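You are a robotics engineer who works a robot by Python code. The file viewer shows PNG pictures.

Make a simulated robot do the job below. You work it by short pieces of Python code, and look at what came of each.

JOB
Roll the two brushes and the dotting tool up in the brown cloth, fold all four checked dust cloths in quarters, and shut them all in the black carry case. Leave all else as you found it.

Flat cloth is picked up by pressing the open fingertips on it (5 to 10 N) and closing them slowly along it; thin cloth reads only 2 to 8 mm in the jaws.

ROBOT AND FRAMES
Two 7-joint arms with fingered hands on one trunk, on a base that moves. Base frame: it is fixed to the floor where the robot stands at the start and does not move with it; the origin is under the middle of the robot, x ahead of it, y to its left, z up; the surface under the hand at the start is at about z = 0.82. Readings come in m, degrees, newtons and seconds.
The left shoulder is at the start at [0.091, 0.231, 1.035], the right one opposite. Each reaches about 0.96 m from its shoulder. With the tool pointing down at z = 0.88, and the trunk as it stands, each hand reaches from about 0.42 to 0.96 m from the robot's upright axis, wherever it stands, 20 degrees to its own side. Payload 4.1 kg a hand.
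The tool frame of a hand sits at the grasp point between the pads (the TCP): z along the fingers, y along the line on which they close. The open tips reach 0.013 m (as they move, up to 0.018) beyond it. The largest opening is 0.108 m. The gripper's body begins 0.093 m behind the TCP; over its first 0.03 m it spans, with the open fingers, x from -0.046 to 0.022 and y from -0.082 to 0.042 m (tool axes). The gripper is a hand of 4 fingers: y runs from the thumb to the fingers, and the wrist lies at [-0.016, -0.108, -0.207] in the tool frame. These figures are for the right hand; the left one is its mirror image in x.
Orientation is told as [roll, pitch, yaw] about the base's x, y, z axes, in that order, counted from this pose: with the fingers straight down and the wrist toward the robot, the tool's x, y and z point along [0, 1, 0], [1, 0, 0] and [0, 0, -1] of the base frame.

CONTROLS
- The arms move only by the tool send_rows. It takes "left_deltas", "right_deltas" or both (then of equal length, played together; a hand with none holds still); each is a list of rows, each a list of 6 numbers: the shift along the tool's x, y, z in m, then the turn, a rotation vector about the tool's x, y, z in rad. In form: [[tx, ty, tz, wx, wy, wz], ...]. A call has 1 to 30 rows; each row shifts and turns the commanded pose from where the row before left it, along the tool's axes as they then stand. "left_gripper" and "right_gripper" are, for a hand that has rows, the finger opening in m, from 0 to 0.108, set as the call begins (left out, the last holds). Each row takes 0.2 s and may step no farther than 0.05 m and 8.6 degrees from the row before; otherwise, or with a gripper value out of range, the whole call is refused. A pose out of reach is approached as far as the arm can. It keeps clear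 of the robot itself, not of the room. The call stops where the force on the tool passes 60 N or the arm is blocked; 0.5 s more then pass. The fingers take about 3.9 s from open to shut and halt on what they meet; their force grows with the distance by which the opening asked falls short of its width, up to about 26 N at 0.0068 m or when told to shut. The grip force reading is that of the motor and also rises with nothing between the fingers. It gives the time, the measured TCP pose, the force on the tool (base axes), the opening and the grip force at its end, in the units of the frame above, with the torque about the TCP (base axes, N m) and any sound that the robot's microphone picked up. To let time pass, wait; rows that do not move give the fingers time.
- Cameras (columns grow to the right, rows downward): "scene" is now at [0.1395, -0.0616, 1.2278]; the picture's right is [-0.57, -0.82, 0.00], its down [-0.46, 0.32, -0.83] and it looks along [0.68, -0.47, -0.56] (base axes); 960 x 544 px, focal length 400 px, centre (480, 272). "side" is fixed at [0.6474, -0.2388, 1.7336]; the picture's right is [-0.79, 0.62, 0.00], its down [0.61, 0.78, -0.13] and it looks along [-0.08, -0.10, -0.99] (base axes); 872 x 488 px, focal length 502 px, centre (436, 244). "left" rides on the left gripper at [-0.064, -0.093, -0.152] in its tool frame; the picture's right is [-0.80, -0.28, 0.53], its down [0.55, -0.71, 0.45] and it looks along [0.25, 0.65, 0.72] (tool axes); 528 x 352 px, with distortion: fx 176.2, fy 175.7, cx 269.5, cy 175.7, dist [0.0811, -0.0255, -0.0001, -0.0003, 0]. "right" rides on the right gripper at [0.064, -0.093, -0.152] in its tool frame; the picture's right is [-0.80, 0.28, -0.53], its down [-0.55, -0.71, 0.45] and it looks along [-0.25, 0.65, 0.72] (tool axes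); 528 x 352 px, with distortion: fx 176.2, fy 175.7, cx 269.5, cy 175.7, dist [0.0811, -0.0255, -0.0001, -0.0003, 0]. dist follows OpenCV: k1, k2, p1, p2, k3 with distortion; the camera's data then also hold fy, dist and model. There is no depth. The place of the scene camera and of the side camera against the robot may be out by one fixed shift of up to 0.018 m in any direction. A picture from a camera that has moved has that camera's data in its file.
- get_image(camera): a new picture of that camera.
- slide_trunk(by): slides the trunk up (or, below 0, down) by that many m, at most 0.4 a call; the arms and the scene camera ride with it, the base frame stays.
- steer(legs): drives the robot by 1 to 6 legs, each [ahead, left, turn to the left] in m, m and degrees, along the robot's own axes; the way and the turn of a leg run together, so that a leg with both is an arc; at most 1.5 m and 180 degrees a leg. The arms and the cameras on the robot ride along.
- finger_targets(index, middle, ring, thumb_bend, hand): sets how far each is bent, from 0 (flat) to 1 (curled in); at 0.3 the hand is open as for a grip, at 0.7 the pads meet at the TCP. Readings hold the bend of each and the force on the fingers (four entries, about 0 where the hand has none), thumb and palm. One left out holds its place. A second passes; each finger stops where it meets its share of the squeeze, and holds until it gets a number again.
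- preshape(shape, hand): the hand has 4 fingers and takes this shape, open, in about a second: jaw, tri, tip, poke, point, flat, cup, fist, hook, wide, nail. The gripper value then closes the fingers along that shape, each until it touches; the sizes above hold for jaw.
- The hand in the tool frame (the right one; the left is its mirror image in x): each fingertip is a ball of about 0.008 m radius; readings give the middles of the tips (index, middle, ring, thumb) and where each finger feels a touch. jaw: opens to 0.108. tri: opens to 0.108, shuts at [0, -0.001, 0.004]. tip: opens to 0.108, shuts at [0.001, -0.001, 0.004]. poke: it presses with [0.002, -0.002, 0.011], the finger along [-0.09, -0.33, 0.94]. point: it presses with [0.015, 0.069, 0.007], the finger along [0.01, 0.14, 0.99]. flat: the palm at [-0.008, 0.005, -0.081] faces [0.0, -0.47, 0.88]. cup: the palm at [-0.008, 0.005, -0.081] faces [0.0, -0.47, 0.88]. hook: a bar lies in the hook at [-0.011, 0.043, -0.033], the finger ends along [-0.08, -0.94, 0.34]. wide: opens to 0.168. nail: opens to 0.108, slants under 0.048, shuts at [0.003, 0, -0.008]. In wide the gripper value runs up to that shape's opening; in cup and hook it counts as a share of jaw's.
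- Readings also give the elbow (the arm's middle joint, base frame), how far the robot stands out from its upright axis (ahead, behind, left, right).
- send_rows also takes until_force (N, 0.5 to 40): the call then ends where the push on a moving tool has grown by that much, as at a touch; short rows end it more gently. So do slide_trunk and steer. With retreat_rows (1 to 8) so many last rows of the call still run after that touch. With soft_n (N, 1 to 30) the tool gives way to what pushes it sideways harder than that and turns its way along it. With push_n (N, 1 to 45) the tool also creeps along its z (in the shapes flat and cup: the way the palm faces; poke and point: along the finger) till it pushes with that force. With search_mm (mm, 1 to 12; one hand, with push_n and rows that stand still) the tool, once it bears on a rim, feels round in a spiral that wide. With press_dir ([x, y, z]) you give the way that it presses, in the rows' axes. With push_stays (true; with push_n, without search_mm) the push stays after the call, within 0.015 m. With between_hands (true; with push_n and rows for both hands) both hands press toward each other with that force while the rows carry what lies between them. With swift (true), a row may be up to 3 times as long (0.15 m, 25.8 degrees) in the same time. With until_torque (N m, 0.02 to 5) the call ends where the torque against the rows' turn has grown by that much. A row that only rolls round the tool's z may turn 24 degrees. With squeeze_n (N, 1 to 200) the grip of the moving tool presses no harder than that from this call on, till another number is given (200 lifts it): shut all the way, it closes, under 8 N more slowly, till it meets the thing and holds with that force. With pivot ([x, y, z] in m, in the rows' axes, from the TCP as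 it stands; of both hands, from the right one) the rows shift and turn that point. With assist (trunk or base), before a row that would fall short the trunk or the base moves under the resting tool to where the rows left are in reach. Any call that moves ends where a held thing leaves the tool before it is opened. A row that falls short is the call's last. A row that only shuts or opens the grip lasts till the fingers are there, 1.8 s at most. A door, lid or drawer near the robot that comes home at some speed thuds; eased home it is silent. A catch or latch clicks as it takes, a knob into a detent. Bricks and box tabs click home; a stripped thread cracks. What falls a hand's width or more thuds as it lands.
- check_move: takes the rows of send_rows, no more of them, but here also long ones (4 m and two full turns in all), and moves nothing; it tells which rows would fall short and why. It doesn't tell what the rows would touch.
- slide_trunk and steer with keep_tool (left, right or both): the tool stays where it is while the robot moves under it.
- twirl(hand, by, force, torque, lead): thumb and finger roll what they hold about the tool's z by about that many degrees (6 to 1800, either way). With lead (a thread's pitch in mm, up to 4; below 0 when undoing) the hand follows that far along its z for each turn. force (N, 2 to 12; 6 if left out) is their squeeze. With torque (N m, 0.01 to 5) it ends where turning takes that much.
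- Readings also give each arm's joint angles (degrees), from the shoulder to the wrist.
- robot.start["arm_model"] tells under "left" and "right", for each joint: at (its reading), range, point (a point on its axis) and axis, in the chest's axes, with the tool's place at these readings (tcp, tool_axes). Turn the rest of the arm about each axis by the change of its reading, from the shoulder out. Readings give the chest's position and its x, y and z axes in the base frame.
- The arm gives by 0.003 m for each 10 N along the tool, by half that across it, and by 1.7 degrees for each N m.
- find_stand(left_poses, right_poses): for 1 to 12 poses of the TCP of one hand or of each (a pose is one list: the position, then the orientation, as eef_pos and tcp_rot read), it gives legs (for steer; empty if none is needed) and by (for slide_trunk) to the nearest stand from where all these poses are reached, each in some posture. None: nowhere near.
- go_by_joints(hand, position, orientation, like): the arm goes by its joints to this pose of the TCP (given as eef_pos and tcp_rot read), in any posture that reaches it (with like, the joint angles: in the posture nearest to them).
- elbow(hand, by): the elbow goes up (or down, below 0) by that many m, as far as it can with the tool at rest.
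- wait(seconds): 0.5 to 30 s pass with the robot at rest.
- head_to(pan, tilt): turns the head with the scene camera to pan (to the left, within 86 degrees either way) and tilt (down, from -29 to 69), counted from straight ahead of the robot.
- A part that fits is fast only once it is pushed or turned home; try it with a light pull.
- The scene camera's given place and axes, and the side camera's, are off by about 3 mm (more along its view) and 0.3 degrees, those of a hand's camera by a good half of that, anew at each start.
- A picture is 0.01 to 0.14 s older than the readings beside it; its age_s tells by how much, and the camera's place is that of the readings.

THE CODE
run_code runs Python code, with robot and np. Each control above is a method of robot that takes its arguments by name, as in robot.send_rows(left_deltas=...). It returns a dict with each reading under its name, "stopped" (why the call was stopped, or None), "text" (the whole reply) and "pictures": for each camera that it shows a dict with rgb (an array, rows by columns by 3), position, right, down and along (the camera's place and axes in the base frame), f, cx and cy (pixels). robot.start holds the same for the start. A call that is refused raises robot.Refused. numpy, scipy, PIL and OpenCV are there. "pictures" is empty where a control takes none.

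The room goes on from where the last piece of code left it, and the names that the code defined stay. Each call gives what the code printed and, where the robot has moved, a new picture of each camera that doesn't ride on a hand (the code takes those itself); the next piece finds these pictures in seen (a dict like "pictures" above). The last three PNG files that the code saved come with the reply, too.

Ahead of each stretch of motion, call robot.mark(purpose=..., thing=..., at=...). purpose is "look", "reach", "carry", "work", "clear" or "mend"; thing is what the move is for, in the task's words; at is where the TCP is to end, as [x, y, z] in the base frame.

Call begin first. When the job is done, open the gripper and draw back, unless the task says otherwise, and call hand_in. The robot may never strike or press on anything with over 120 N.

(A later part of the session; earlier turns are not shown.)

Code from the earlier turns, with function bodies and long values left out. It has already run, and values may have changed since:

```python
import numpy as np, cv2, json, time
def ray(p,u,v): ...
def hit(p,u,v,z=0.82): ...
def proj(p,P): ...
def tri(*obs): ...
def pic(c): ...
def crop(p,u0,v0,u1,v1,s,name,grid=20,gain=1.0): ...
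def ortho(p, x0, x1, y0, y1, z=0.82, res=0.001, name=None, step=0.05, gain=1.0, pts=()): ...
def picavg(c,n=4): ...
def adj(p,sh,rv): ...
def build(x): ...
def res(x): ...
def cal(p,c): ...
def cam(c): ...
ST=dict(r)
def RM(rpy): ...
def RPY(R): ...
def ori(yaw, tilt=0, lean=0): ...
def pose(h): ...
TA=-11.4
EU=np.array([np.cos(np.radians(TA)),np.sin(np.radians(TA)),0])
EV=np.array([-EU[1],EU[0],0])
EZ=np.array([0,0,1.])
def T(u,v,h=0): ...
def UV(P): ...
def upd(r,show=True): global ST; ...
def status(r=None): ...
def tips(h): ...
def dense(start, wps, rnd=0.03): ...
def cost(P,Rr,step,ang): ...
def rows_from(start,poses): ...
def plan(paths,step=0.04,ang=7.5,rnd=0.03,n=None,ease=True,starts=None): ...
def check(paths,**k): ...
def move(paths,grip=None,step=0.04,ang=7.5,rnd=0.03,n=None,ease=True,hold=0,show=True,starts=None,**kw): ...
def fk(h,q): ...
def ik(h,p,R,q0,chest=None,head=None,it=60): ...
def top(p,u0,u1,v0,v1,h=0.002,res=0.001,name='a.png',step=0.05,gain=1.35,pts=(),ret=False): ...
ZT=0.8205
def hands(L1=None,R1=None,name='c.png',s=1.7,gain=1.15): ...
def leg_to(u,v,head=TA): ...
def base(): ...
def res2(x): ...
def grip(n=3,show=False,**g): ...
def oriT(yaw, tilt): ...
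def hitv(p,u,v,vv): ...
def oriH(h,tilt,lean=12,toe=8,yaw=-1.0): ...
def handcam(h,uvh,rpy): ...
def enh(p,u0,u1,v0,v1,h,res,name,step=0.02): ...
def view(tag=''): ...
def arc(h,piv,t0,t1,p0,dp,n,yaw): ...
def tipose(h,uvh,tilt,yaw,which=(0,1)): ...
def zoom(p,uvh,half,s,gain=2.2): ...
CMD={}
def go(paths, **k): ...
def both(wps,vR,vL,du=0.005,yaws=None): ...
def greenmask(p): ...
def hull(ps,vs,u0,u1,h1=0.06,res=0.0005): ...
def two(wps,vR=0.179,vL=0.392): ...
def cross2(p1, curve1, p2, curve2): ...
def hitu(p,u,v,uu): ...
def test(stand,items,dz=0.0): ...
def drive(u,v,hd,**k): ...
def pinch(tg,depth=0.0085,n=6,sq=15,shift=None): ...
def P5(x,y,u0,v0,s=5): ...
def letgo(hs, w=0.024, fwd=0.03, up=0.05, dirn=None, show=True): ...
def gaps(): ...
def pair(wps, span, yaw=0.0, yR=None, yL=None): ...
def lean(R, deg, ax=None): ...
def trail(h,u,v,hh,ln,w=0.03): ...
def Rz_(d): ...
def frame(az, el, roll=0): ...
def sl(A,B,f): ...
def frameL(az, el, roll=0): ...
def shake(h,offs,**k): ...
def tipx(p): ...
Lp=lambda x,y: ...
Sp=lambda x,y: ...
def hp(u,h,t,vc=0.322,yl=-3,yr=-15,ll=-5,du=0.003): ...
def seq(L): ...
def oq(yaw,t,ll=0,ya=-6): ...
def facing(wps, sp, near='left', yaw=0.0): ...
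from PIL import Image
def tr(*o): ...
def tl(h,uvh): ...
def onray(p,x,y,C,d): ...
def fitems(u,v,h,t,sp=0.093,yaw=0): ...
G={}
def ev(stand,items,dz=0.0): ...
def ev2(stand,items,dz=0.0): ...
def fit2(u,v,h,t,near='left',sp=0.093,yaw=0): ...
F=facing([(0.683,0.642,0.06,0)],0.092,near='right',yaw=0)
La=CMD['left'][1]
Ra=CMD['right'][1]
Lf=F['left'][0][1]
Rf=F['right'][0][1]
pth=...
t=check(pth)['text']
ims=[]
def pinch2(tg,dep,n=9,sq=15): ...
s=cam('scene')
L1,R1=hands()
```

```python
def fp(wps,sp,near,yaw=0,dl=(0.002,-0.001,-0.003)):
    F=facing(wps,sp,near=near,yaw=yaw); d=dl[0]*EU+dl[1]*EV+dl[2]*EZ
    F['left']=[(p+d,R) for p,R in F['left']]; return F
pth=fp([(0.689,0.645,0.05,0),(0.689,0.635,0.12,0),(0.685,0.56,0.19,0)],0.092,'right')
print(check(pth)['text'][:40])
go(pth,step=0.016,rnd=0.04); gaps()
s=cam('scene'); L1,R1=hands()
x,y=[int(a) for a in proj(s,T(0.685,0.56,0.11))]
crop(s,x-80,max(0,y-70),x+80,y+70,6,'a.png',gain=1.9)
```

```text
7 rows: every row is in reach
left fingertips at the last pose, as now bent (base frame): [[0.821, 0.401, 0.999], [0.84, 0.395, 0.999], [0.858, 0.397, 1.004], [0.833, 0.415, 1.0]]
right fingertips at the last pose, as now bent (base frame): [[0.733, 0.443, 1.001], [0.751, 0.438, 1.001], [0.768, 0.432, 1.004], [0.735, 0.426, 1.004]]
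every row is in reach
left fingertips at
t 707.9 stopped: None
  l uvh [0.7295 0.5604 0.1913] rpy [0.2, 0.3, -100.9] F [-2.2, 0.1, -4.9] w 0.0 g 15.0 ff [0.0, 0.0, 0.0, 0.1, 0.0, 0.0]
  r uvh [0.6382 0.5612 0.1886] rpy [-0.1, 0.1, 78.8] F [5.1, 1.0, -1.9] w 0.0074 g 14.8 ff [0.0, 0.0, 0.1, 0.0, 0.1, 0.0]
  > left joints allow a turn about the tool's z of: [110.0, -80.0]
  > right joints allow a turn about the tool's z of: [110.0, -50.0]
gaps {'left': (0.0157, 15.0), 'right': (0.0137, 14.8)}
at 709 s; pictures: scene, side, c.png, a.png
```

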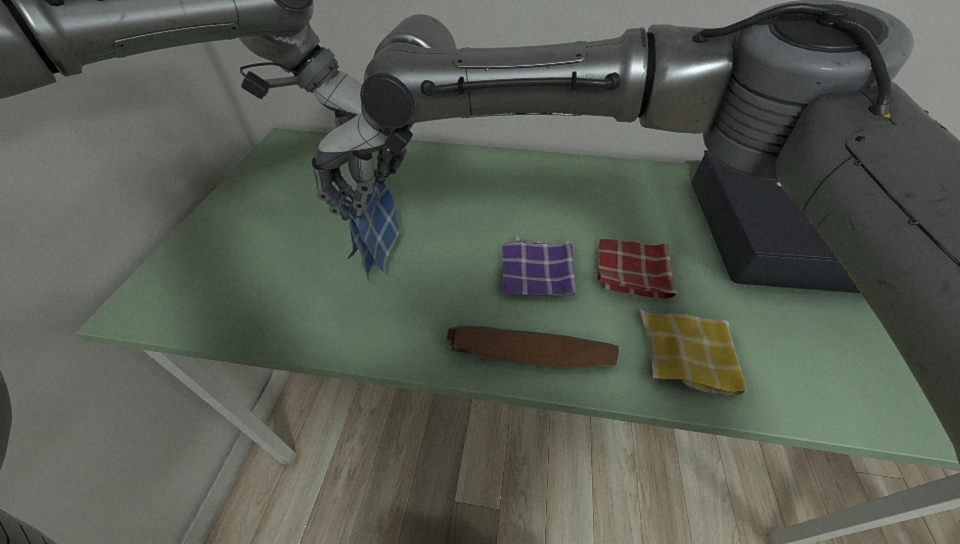

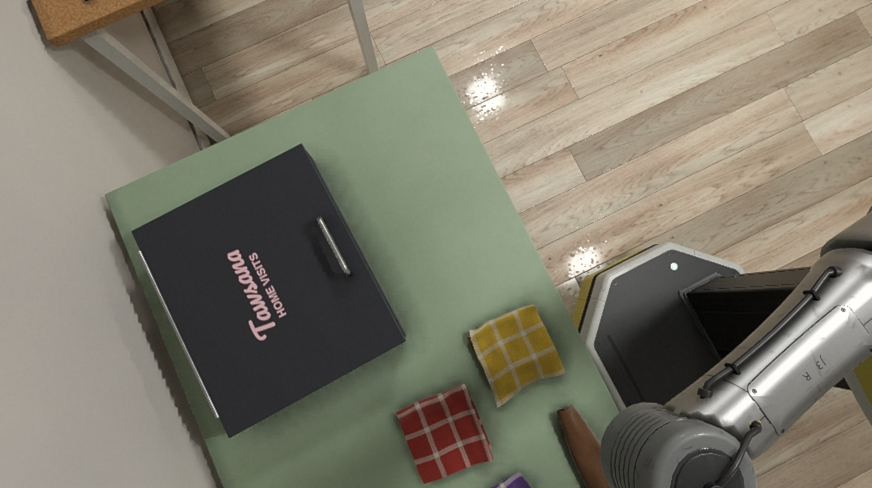

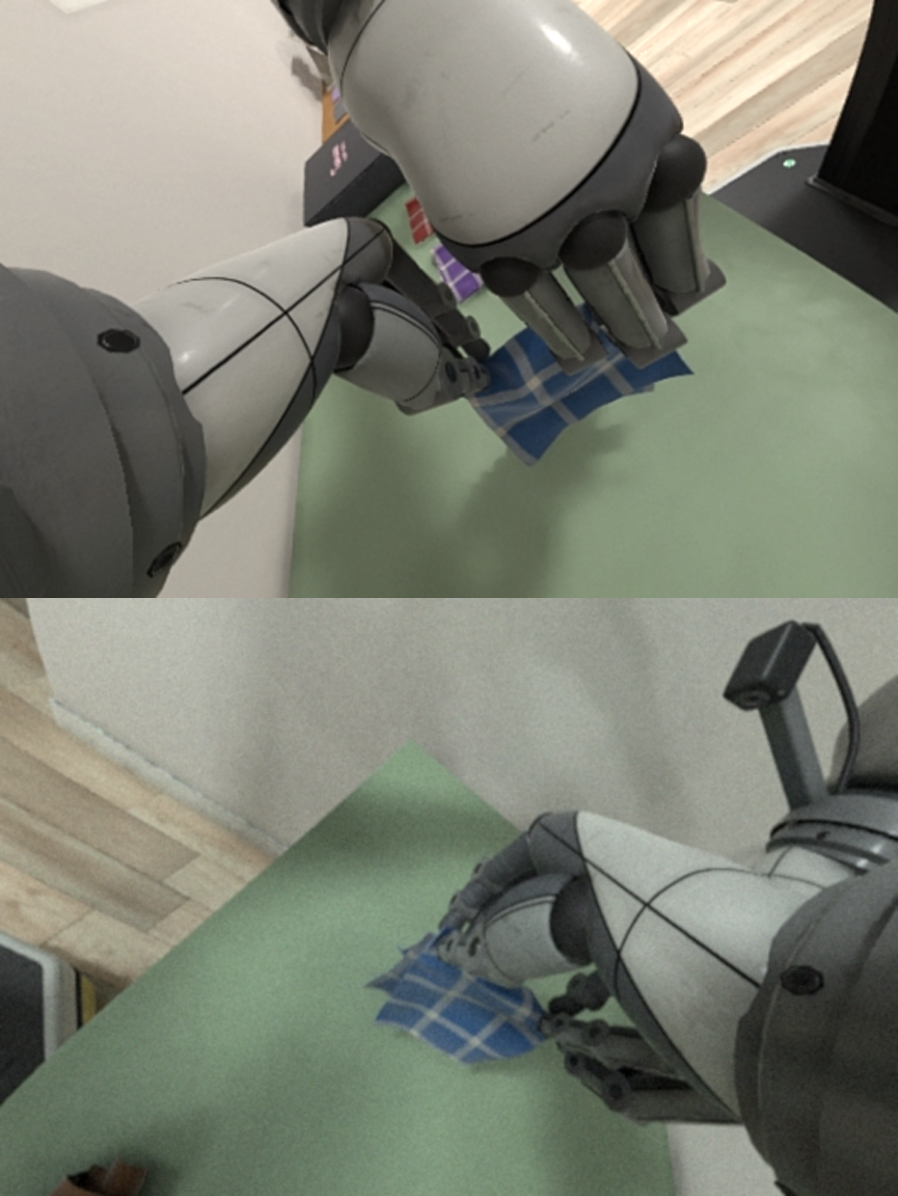

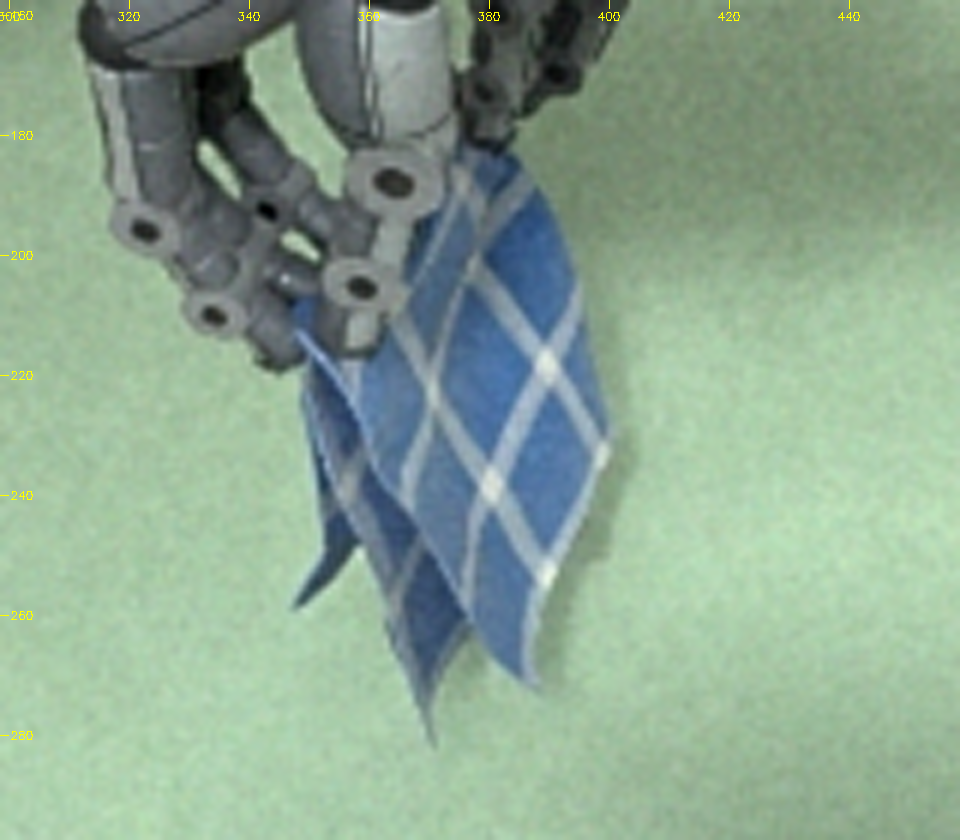

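```python
crop(L1,270,170,420,285,7,'a.png',grid=10,gain=1.6)
crop(R1,205,185,335,285,8,'b.png',grid=10,gain=1.6)
tr((s,347,259),(L1,407.5,220),(R1,236,209))
tr((s,370.5,281),(L1,385,229),(R1,214,229))
tr((s,388,272),(R1,221,249))
```

```text
[0.624 0.598 0.093] [0.0019 0.0047 0.0063]
[0.635 0.58  0.02 ] [0.0044 0.0045 0.0078]
[0.649 0.549 0.039] [0.0011 0.0011]
at 709 s; pictures: a.png, b.png
```

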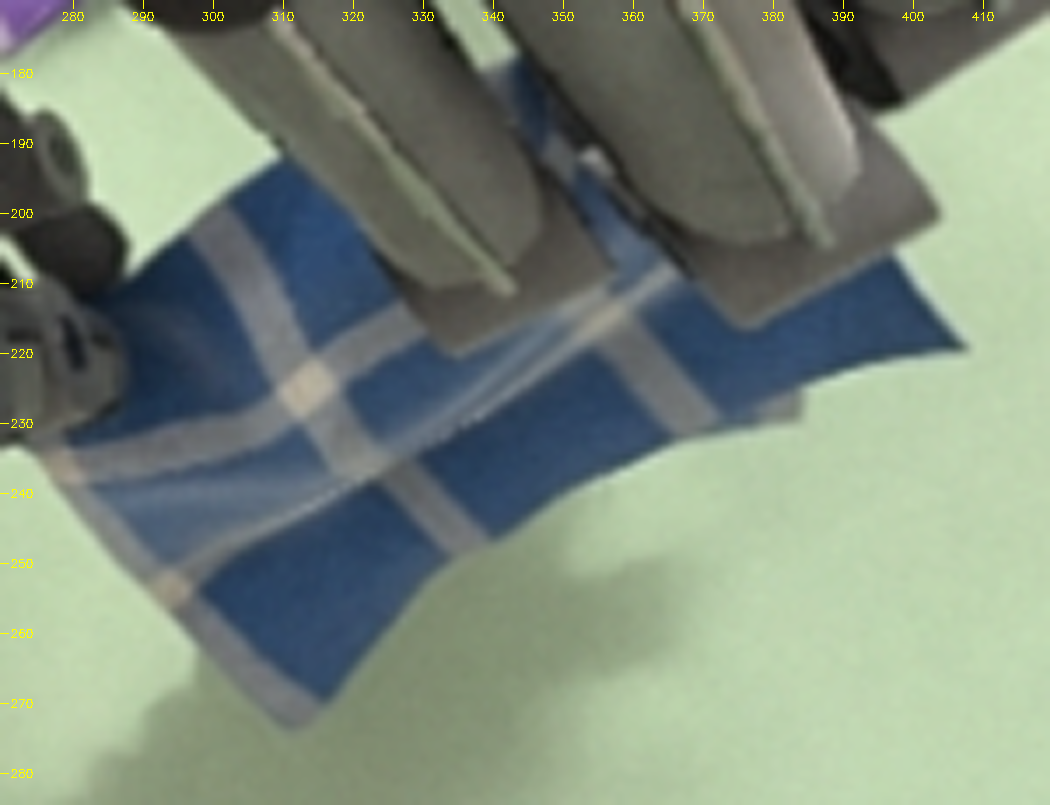

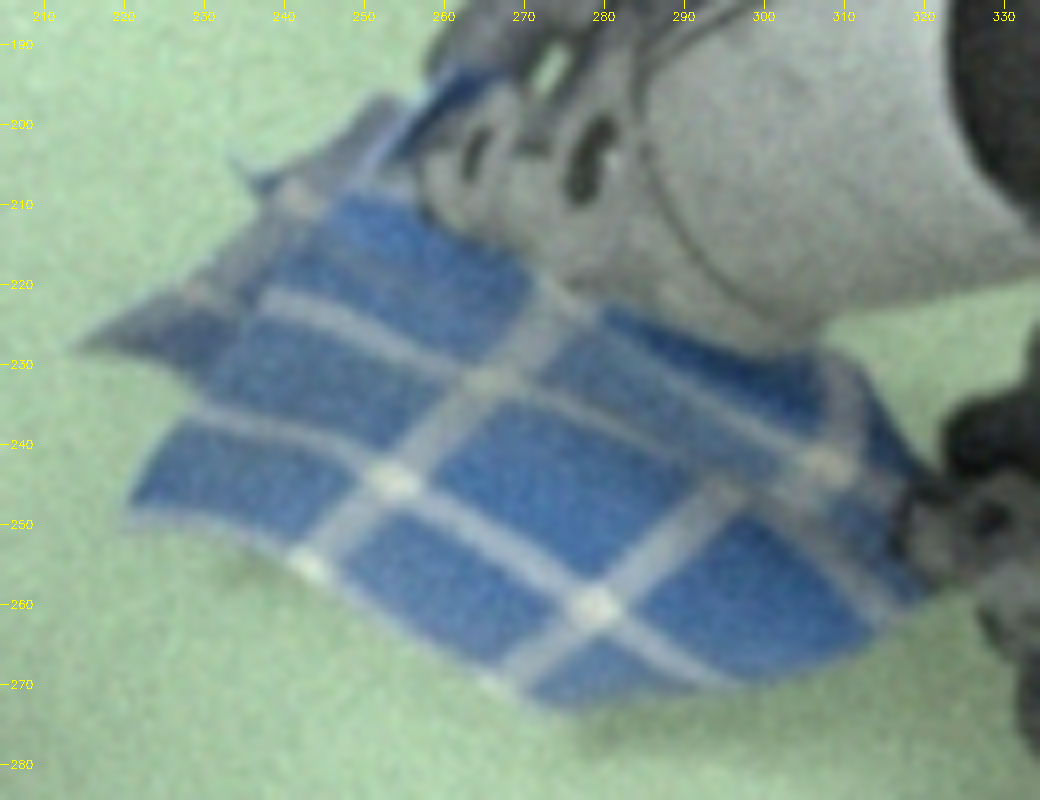

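```python
sd=cam('side')
print('leg',UV(hit(sd,372,72,0.0)).round(2),'table top corner',UV(hit(sd,50,47,0.80)).round(2),UV(hit(sd,165,0,0.80)).round(2))
pth=fp([(0.66,0.48,0.225,0),(0.612,0.33,0.235,0)],0.092,'right')
t=check(pth)['text']; print(t[:300].split('\n')[0])
robot.mark(purpose='carry',thing='blue checked dust cloth',at=list(T(0.64,-0.07,0.235)))
if 'every row' in t:
    go(pth,step=0.022,rnd=0.06); gaps()
print(ST['stands out'],UV(ST['left_elbow']),UV(ST['right_elbow']))
```

```text
leg [ 0.5  -0.97 -0.82] table top corner [ 1.13 -0.89 -0.02] [ 0.89 -0.89 -0.02]
8 rows: every row is in reach
left fingertips at the last pose, as now bent (base frame): [[0.702, 0.189, 1.047], [0.721, 0.183, 1.047], [0.739, 0.186, 1.052], [0.714, 0.202, 1.048]]
right fingertips at the last pose, as now bent (base frame): [[0.615, 0.232, 1.051], [0.632, 0.225, 1.052], [0.65, 0.22, 1.055], [0.617, 0.216, 1.054]]
every row is in reach
t 712.8 stopped: None
  l uvh [0.6576 0.3286 0.235 ] rpy [0.2, 0.4, -101.0] F [-2.5, -0.7, -4.6] w 0.0 g 15.1 ff [0.0, 0.1, 0.0, 0.1, 0.0, 0.1]
  r uvh [0.5654 0.3301 0.2338] rpy [-0.1, 0.0, 78.8] F [4.2, -0.2, -2.1] w 0.0081 g 15.0 ff [0.1, 0.0, 0.0, 0.1, 0.0, 0.0]
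  > left joints allow a turn about the tool's z of: [130.0, -80.0]
  > right joints allow a turn about the tool's z of: [150.0, -80.0]
gaps {'left': (0.0157, 15.1), 'right': (0.0136, 15.0)}
[0.65, 0.29, 0.49, 0.48] [0.4798 0.717  0.5045] [ 0.4926 -0.1108  0.4765]
at 713 s; pictures: scene, side
```

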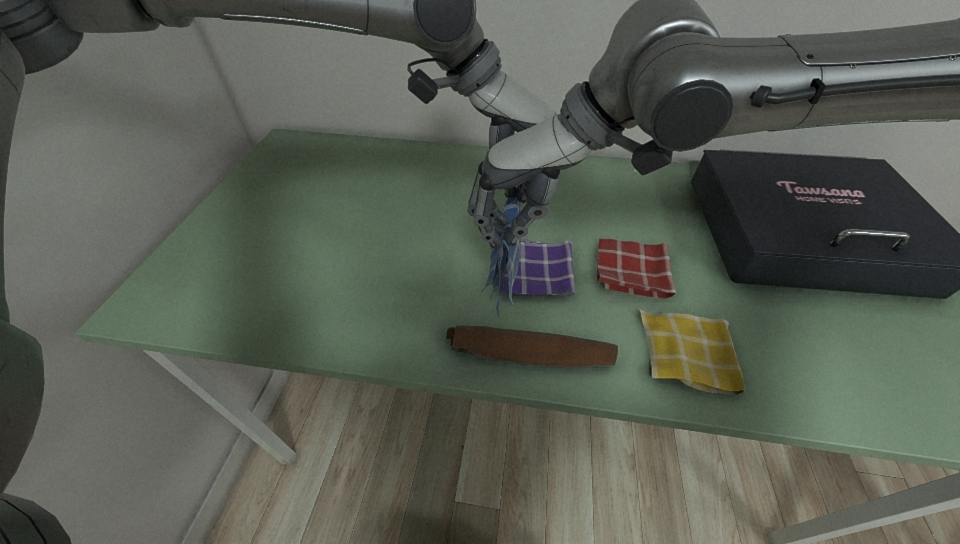

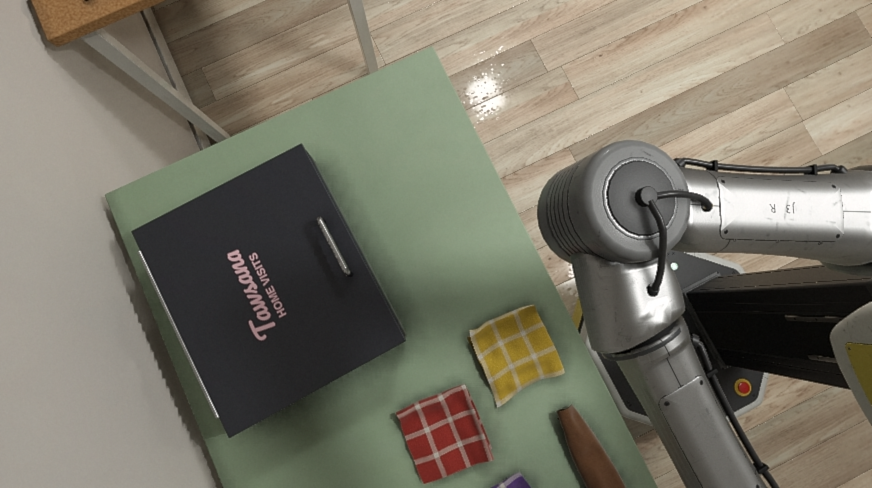

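```python
robot.mark(purpose='carry',thing='blue checked dust cloth',at=list(T(0.64,-0.07,0.235)))
r=drive(0.10,-0.10,0); status(r); gaps()
s=cam('scene'); L1,R1=hands()
p=UV(pose('right')[0]); x,y=[int(a) for a in proj(s,T(p[0]+0.045,p[1],0.15))]
crop(s,x-60,max(0,y-60),x+60,y+70,7,'a.png',gain=2.0)
```

```text
t 716.5 stopped: None
  l uvh [ 0.6872 -0.0738  0.2352] rpy [0.2, 0.3, -101.5] F [-2.7, -0.1, -3.0] w 0.0 g 14.6 ff [0.0, 0.0, 0.0, 0.1, 0.1, 0.0]
  r uvh [ 0.595  -0.0715  0.234 ] rpy [-0.1, 0.1, 78.2] F [5.0, -2.3, -1.7] w 0.0081 g 15.3 ff [0.0, 0.0, 0.0, 0.1, 0.1, 0.0]
base [ 0.0988 -0.0944 -0.5   ] elbows [0.513 0.317 0.504] [ 0.517 -0.511  0.478]
t 716.5 stopped: None
  l uvh [ 0.6872 -0.0738  0.2352] rpy [0.2, 0.3, -101.5] F [-2.7, -0.1, -3.0] w 0.0 g 14.6 ff [0.0, 0.0, 0.0, 0.1, 0.1, 0.0]
  r uvh [ 0.595  -0.0715  0.234 ] rpy [-0.1, 0.1, 78.2] F [5.0, -2.3, -1.7] w 0.0081 g 15.3 ff [0.0, 0.0, 0.0, 0.1, 0.1, 0.0]
gaps {'left': (0.0157, 14.6), 'right': (0.0136, 15.3)}
at 718 s; pictures: scene, side, c.png, a.png
```

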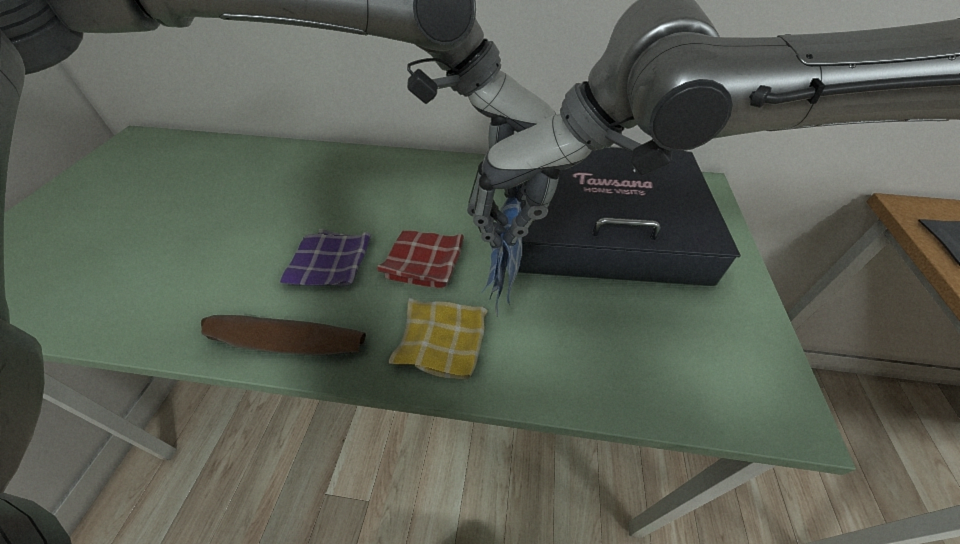

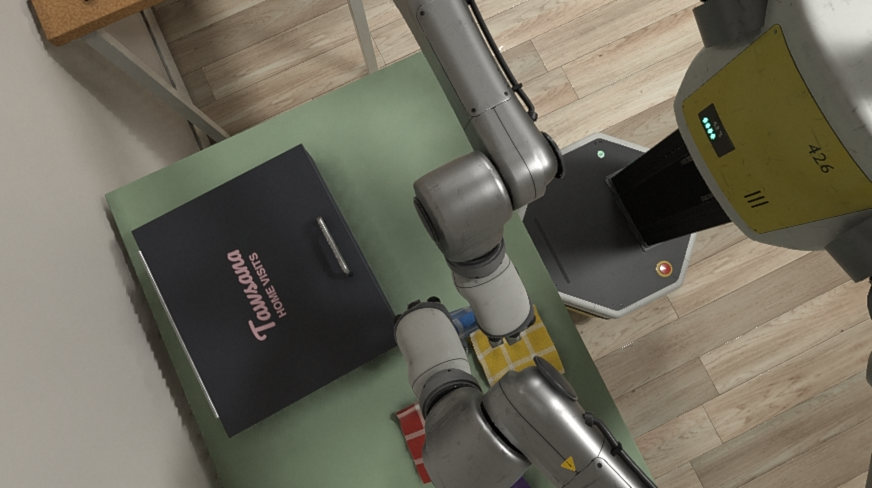

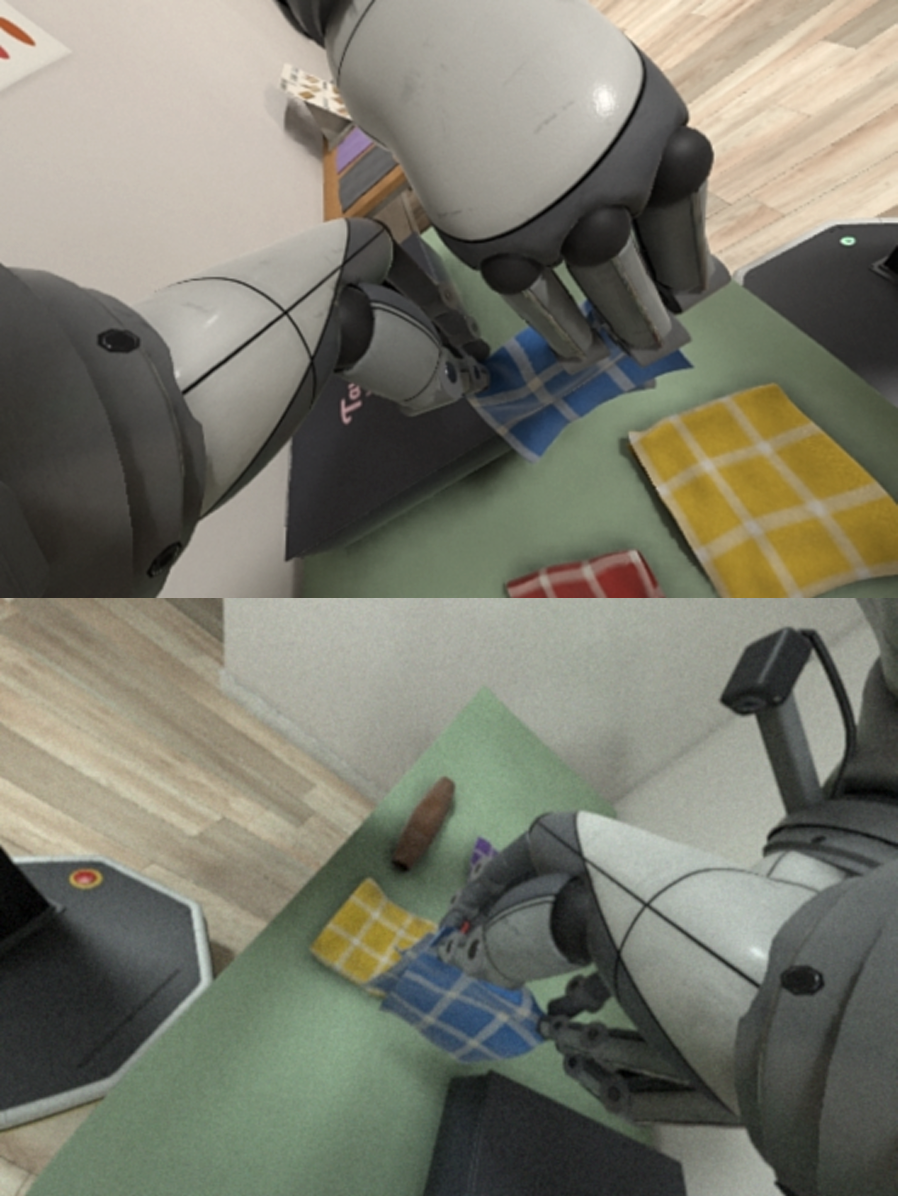

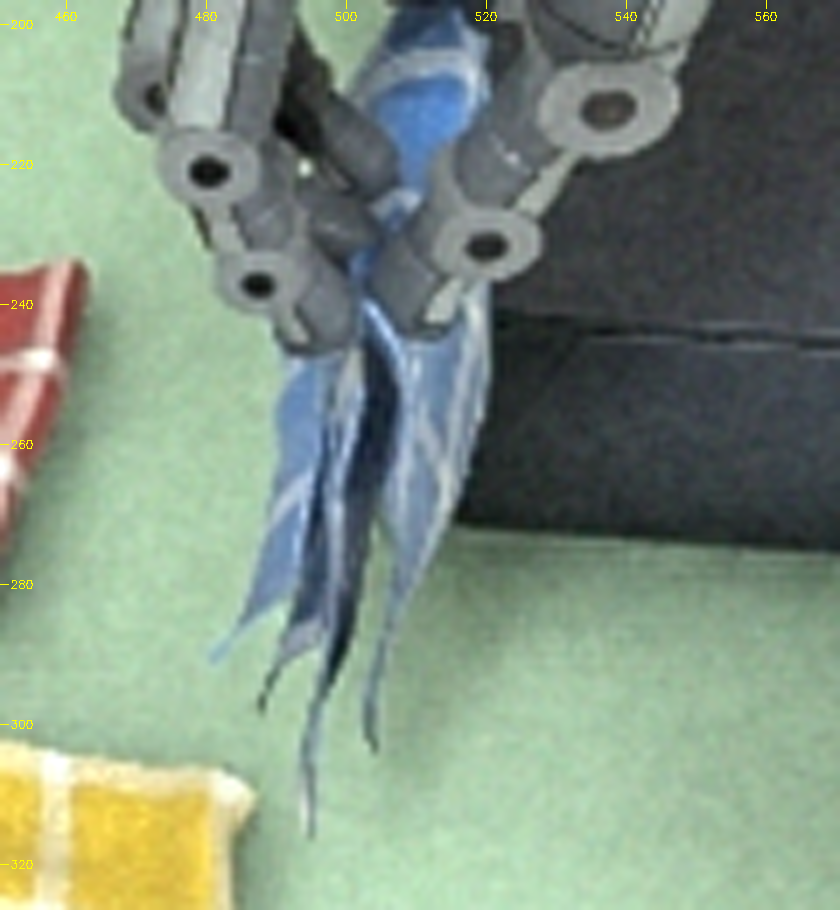

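```python
print('FR',UV(hit(s,739,256,ZT+0.084)).round(3),'BR',UV(hit(s,691.5,151,ZT+0.084)).round(3),'handle',UV(hit(s,597,221,ZT+0.117)).round(3),UV(hit(s,659,224,ZT+0.117)).round(3))
pth=fp([(0.635,-0.10,0.195,-3),(0.63,-0.135,0.155,-7),(0.627,-0.18,0.122,-12),(0.626,-0.225,0.085,-16),(0.626,-0.265,0.05,-19),(0.626,-0.30,0.028,-20)],0.092,'right',yaw=0)
t=check(pth)['text']; print(t[:400])
robot.mark(purpose='mend',thing='blue checked dust cloth',at=list(T(0.626,-0.30,0.028)))
if 'every row' in t: go(pth,step=0.014,rnd=0.04); gaps()
s=cam('scene'); sd=cam('side'); L1,R1=hands()
x,y=[int(a) for a in proj(s,T(0.626,-0.24,0.01))]
crop(s,x-70,max(0,y-55),x+70,y+55,6,'a.png',gain=1.8)
```

```text
FR [ 0.755 -0.448  0.084] BR [ 1.075 -0.438  0.084] handle [ 0.775 -0.208  0.117] [ 0.781 -0.311  0.117]
9 rows: every row is in reach
left fingertips at the last pose, as now bent (base frame): [[0.592, -0.428, 0.839], [0.612, -0.434, 0.838], [0.629, -0.433, 0.845], [0.604, -0.416, 0.845]]
right fingertips at the last pose, as now bent (base frame): [[0.506, -0.388, 0.851], [0.522, -0.394, 0.85], [0.54, -0.399, 0.853], [0.508, -0.403, 0.848]]
every row is in reach
left fingertips at the last pose, as now bent (base frame): [[0.592, -0.428, 0.839], [0.612, -0.434, 0.838], [0.629, -0.433, 0.845], [0.604, -0.416, 0.845]]
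right fingertips at the last pose, as now bent (base frame): [[0.506, -0.388, 0.851], [0.522, -0.394, 0.85], [0.54, -0.399, 0.853], [0.508, -0.403, 0.848]]
t 725.0 stopped: None
  l uvh [ 0.6747 -0.3002  0.0241] rpy [-0.2, 19.9, -101.4] F [-3.5, -0.4, -4.5] w 0.0 g 15.0 ff [0.1, 0.1, 0.1, 0.0, 0.0, 0.1]
  r uvh [ 0.5806 -0.2986  0.0268] rpy [0.0, -20.1, 78.5] F [4.5, -1.1, -1.9] w 0.0084 g 15.1 ff [0.0, 0.0, 0.1, 0.1, 0.0, 0.1]
  > left joints allow a turn about the tool's z of: [30.0, -60.0]
  > right joints allow a turn about the tool's z of: [20.0, -70.0]
gaps {'left': (0.0157, 15.0), 'right': (0.0136, 15.1)}
at 725 s; pictures: scene, side, c.png, a.png
```

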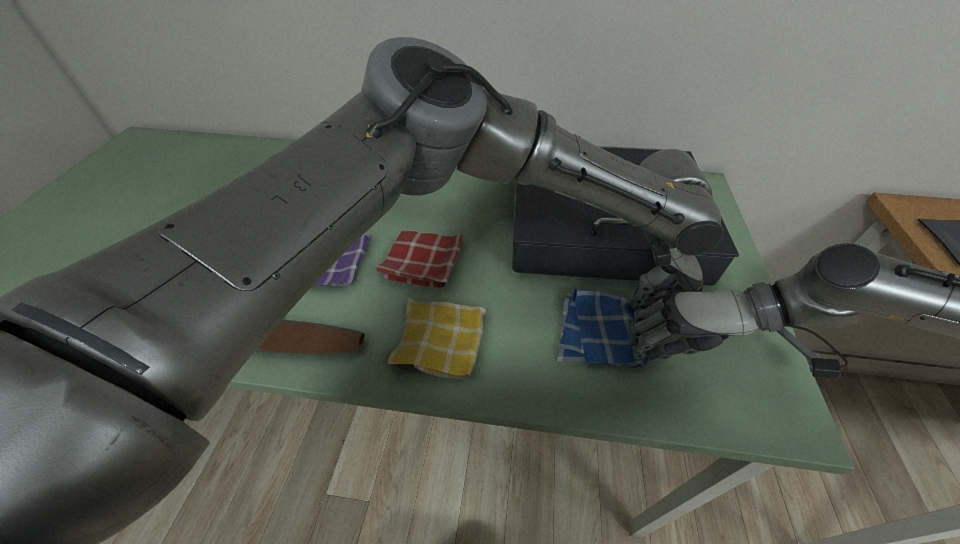

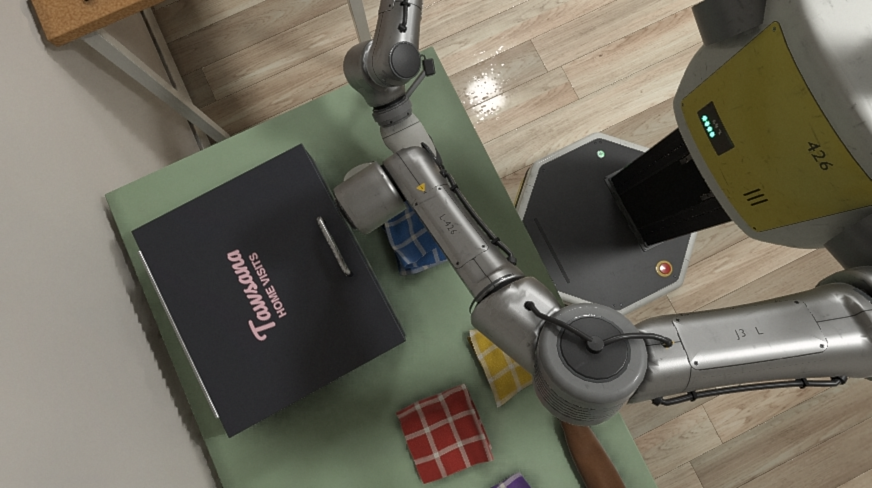

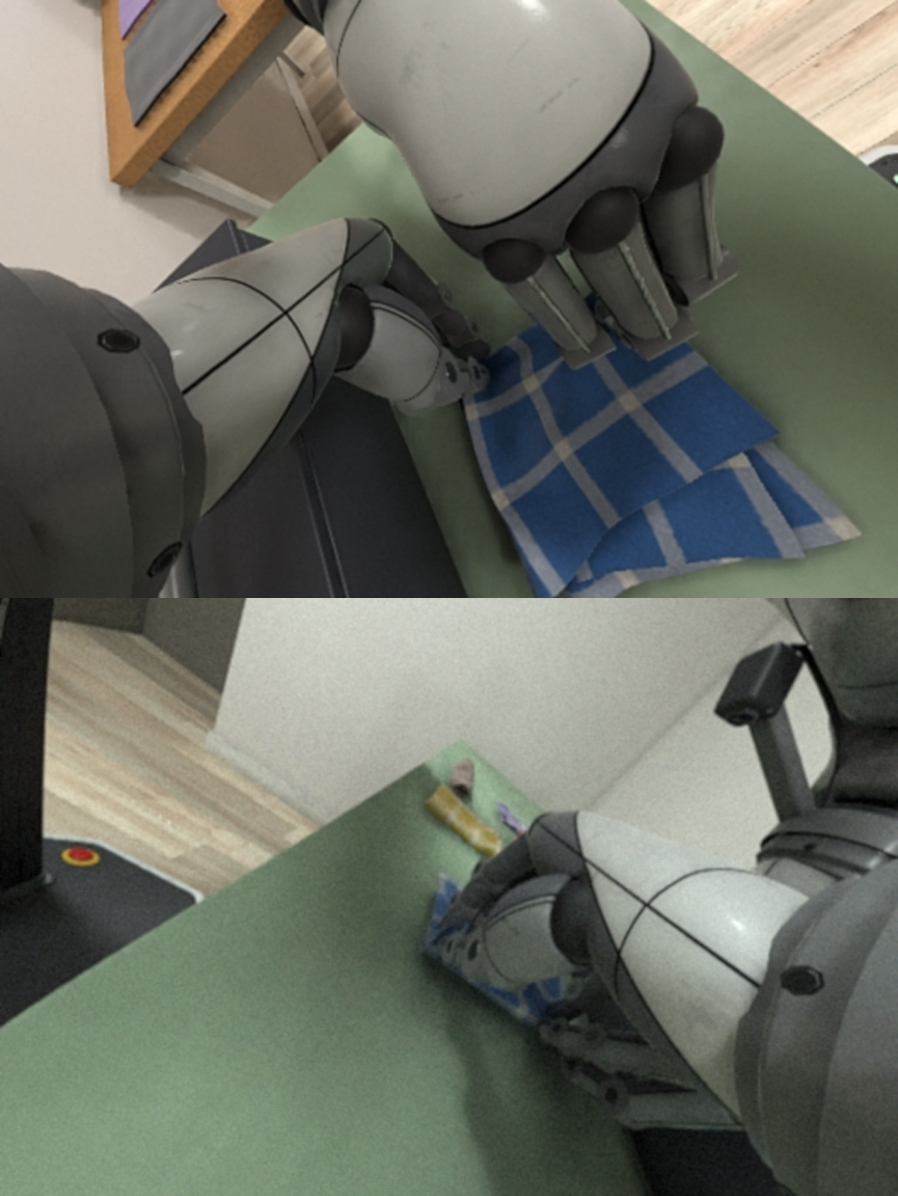

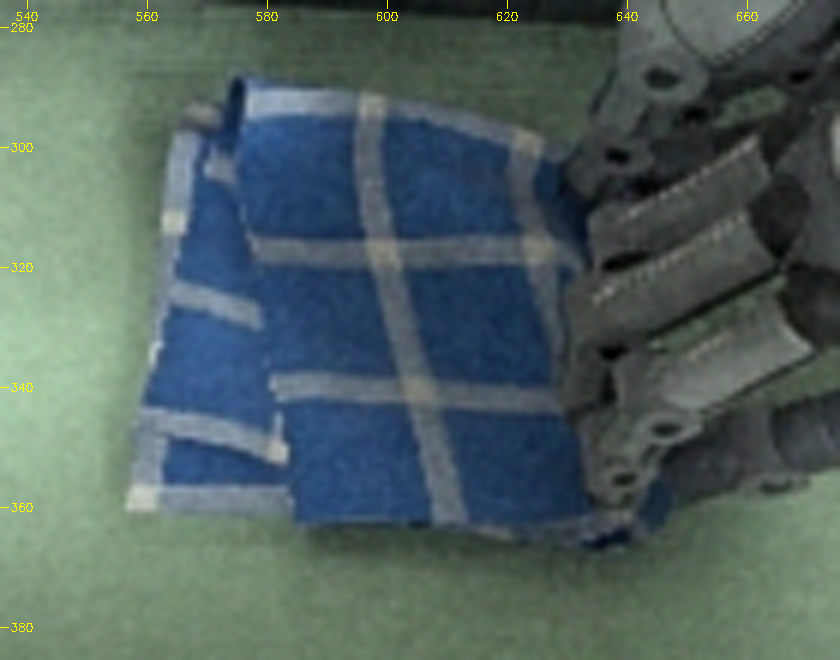

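```python
robot.mark(purpose='clear',thing='blue checked dust cloth',at=list(T(0.626,-0.305,0.09)))
a={};b={}
for h in ('left','right'):
    p,R=CMD[h]; a[h]=[(p+EZ*0.001,R)]
    b[h]=[(p-EV*0.008+EZ*0.022,R),(p-EV*0.008+EZ*0.07,lean(R,10))]
go(a,n=5,ease=False,grip={'left':0.028,'right':0.03},show=False)
go(b,step=0.015,rnd=0.015)
s=cam('scene'); sd=cam('side'); L1,R1=hands()
ims=[]
for p,g in ((s,1.9),(L1,1.5)):
    top(p,0.53,0.73,-0.34,-0.12,h=0.006,res=0.00035,name='a.png',step=0.02,gain=g); ims.append(np.array(Image.open('a.png')))
Image.fromarray(np.hstack(ims)).save('a.png')
```

```text
t 728.9 stopped: None
  l uvh [ 0.6746 -0.3079  0.0941] rpy [0.3, 10.3, -101.4] F [-1.1, -1.8, -5.1] w 0.0295 g 0.1 ff [0.0, 0.1, 0.0, 0.1, 0.0, 0.1]
  r uvh [ 0.5798 -0.3073  0.0973] rpy [0.0, -10.3, 78.5] F [2.7, 0.9, -1.6] w 0.0307 g 0.0 ff [0.0, 0.1, 0.1, 0.0, 0.1, 0.1]
  > left joints allow a turn about the tool's z of: [50.0, -80.0]
  > right joints allow a turn about the tool's z of: [20.0, -80.0]
at 729 s; pictures: scene, side, c.png, a.png
```

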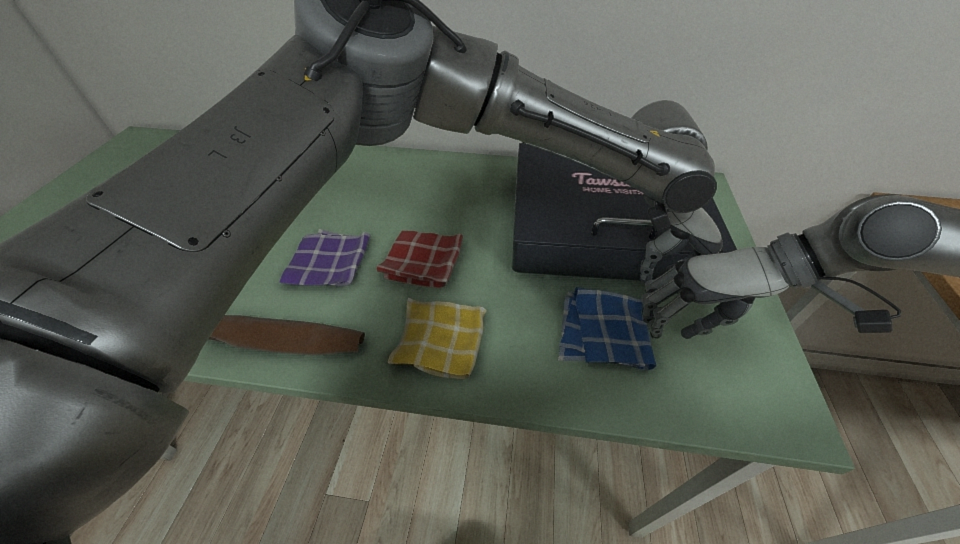

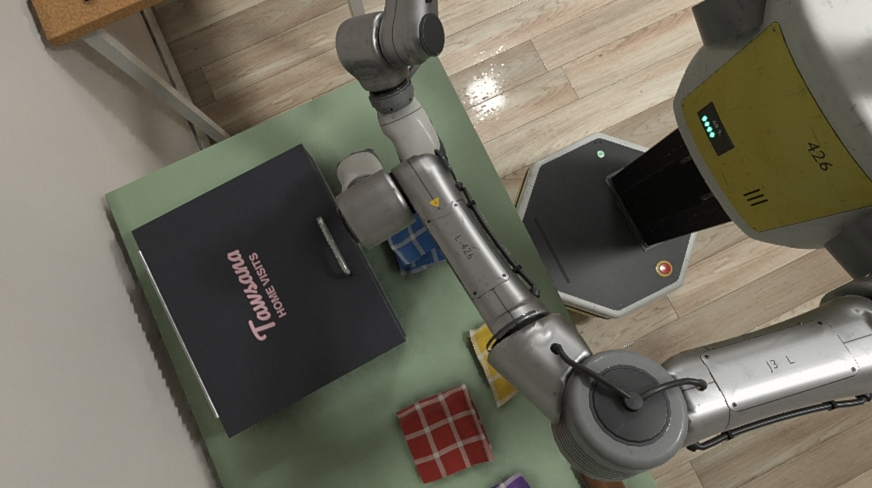

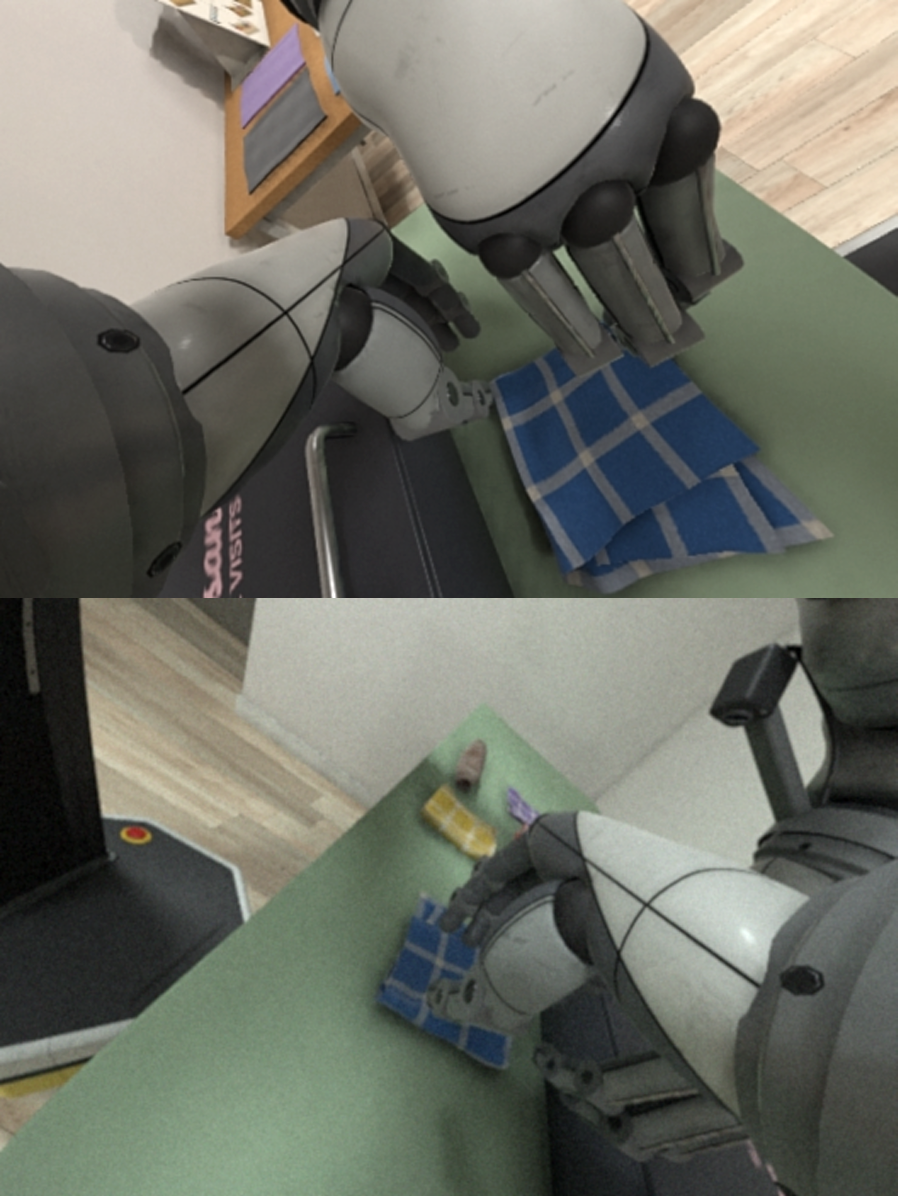

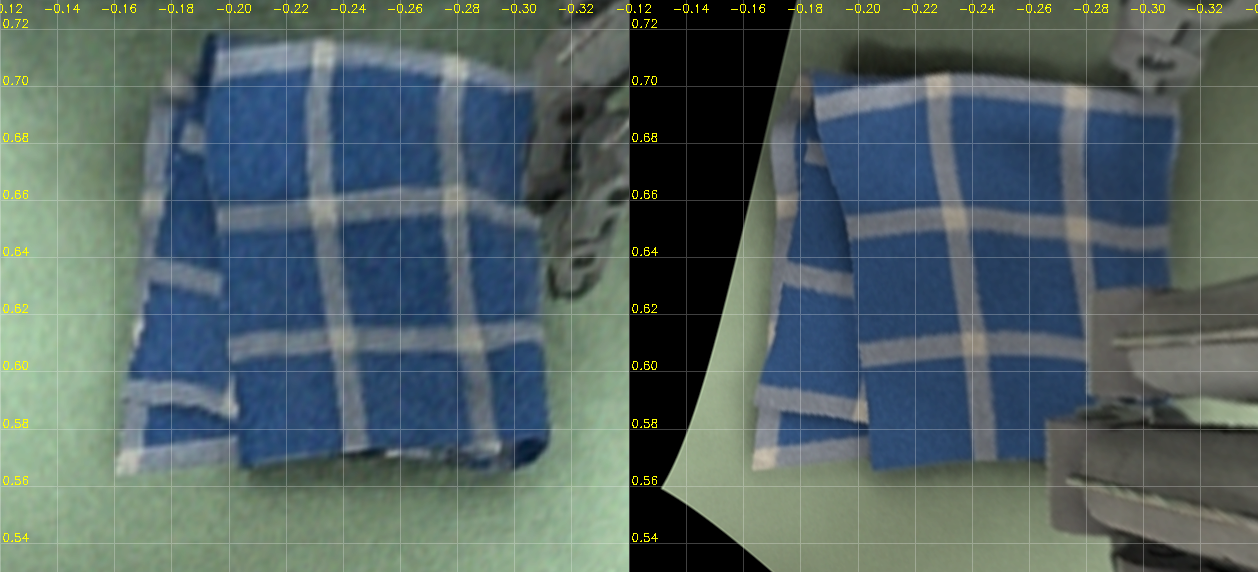

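```python
Rs=lean(ori(TA+90),15)
La=CMD['left'][1]; Lb=ori(TA-8,-35); Ra=CMD['right'][1]
pth={'left':[(T(0.675,-0.22,0.16),sl(La,Lb,0.25)),(T(0.69,-0.12,0.23),sl(La,Lb,0.65)),(T(0.73,-0.085,0.28),Lb)],
     'right':[(T(0.581,-0.295,0.09),sl(Ra,Rs,0.25)),(T(0.583,-0.275,0.07),sl(Ra,Rs,0.65)),(T(0.585,-0.258,0.04),Rs)]}
t=check(pth)['text']; print(t[:600])
t2=check({'right':pth['right']+[(T(0.585,-0.258,0.019),Rs),(T(0.585,-0.222,0.019),Rs)]})['text']; print(t2[:400])
```

```text
14 rows: every row is in reach
left fingertips at the last pose, as now bent (base frame): [[0.715, -0.242, 1.109], [0.721, -0.225, 1.109], [0.725, -0.207, 1.112], [0.684, -0.221, 1.084]]
right fingertips at the last pose, as now bent (base frame): [[0.518, -0.346, 0.849], [0.537, -0.35, 0.85], [0.555, -0.352, 0.854], [0.519, -0.391, 0.863]]
every row is in reach
left fingertips at the last pose, as now bent (base frame): [[0.715, -0.242, 1.109], [0.721, -0.225, 1.109], [0.725, -0.207, 1.112], [0.684, -0.221, 1.084]]
right fingertips at the last pose, as now bent (base frame): [[0.518, -0.346, 0.849], [0.537, -0.35, 0.85], [0.555, -0.352, 0.854], [0.519, -0.391, 0.863]]
6 rows: right hand would fall short: row 6 (row 6: the arm would meet the other arm; short by 0.015 m and 0.0 degrees; the last pose is in reach with the trunk moved by 0.05 m; with assist the robot looks for a place from which the rows are in reach)
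right fingertips at the last pose, as now bent (base frame): [[0.525, -0.311, 0.828], [0.544, -0.315, 0.829], [0.562, -0.317, 0.833], [0.527, -0.356, 0.842]]
right hand would fall short: row 6 (row 6: the arm would meet the other arm; short by 0.015 m and 0.0 degrees; the last pose is in reach with the trunk moved by 0.05 m; with assist the robot looks for a place from which the rows are in reach)
right fingertips at the last pose, as now bent (base frame): [[0.525, -0.311, 0.828], [0.544, -0.315, 0.829], [0.562, -0.317, 0.833], [0.527, -0.356, 0.842]]
at 729 s; pictures: scene, side
```

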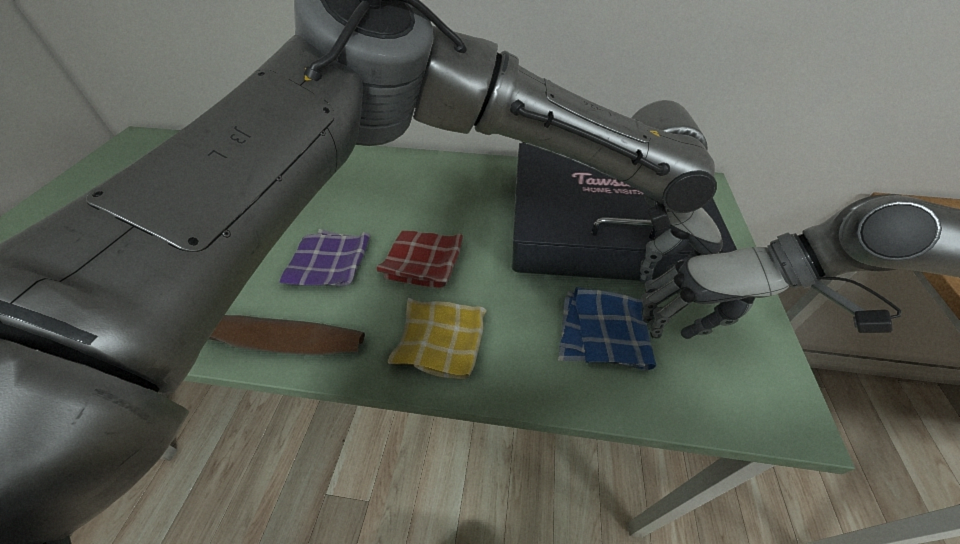

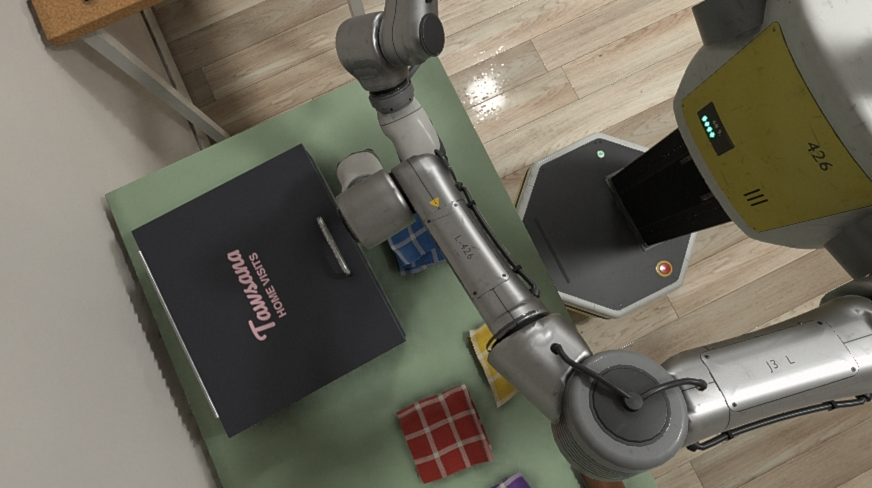

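```python
status()
```

```text
t 728.9 stopped: None
  l uvh [ 0.6746 -0.3079  0.0941] rpy [0.3, 10.3, -101.4] F [-1.1, -1.8, -5.1] w 0.0295 g 0.1 ff [0.0, 0.1, 0.0, 0.1, 0.0, 0.1]
  r uvh [ 0.5798 -0.3073  0.0973] rpy [0.0, -10.3, 78.5] F [2.7, 0.9, -1.6] w 0.0307 g 0.0 ff [0.0, 0.1, 0.1, 0.0, 0.1, 0.1]
  > left joints allow a turn about the tool's z of: [50.0, -80.0]
  > right joints allow a turn about the tool's z of: [20.0, -80.0]
at 729 s; pictures: none, as the robot has not moved
```

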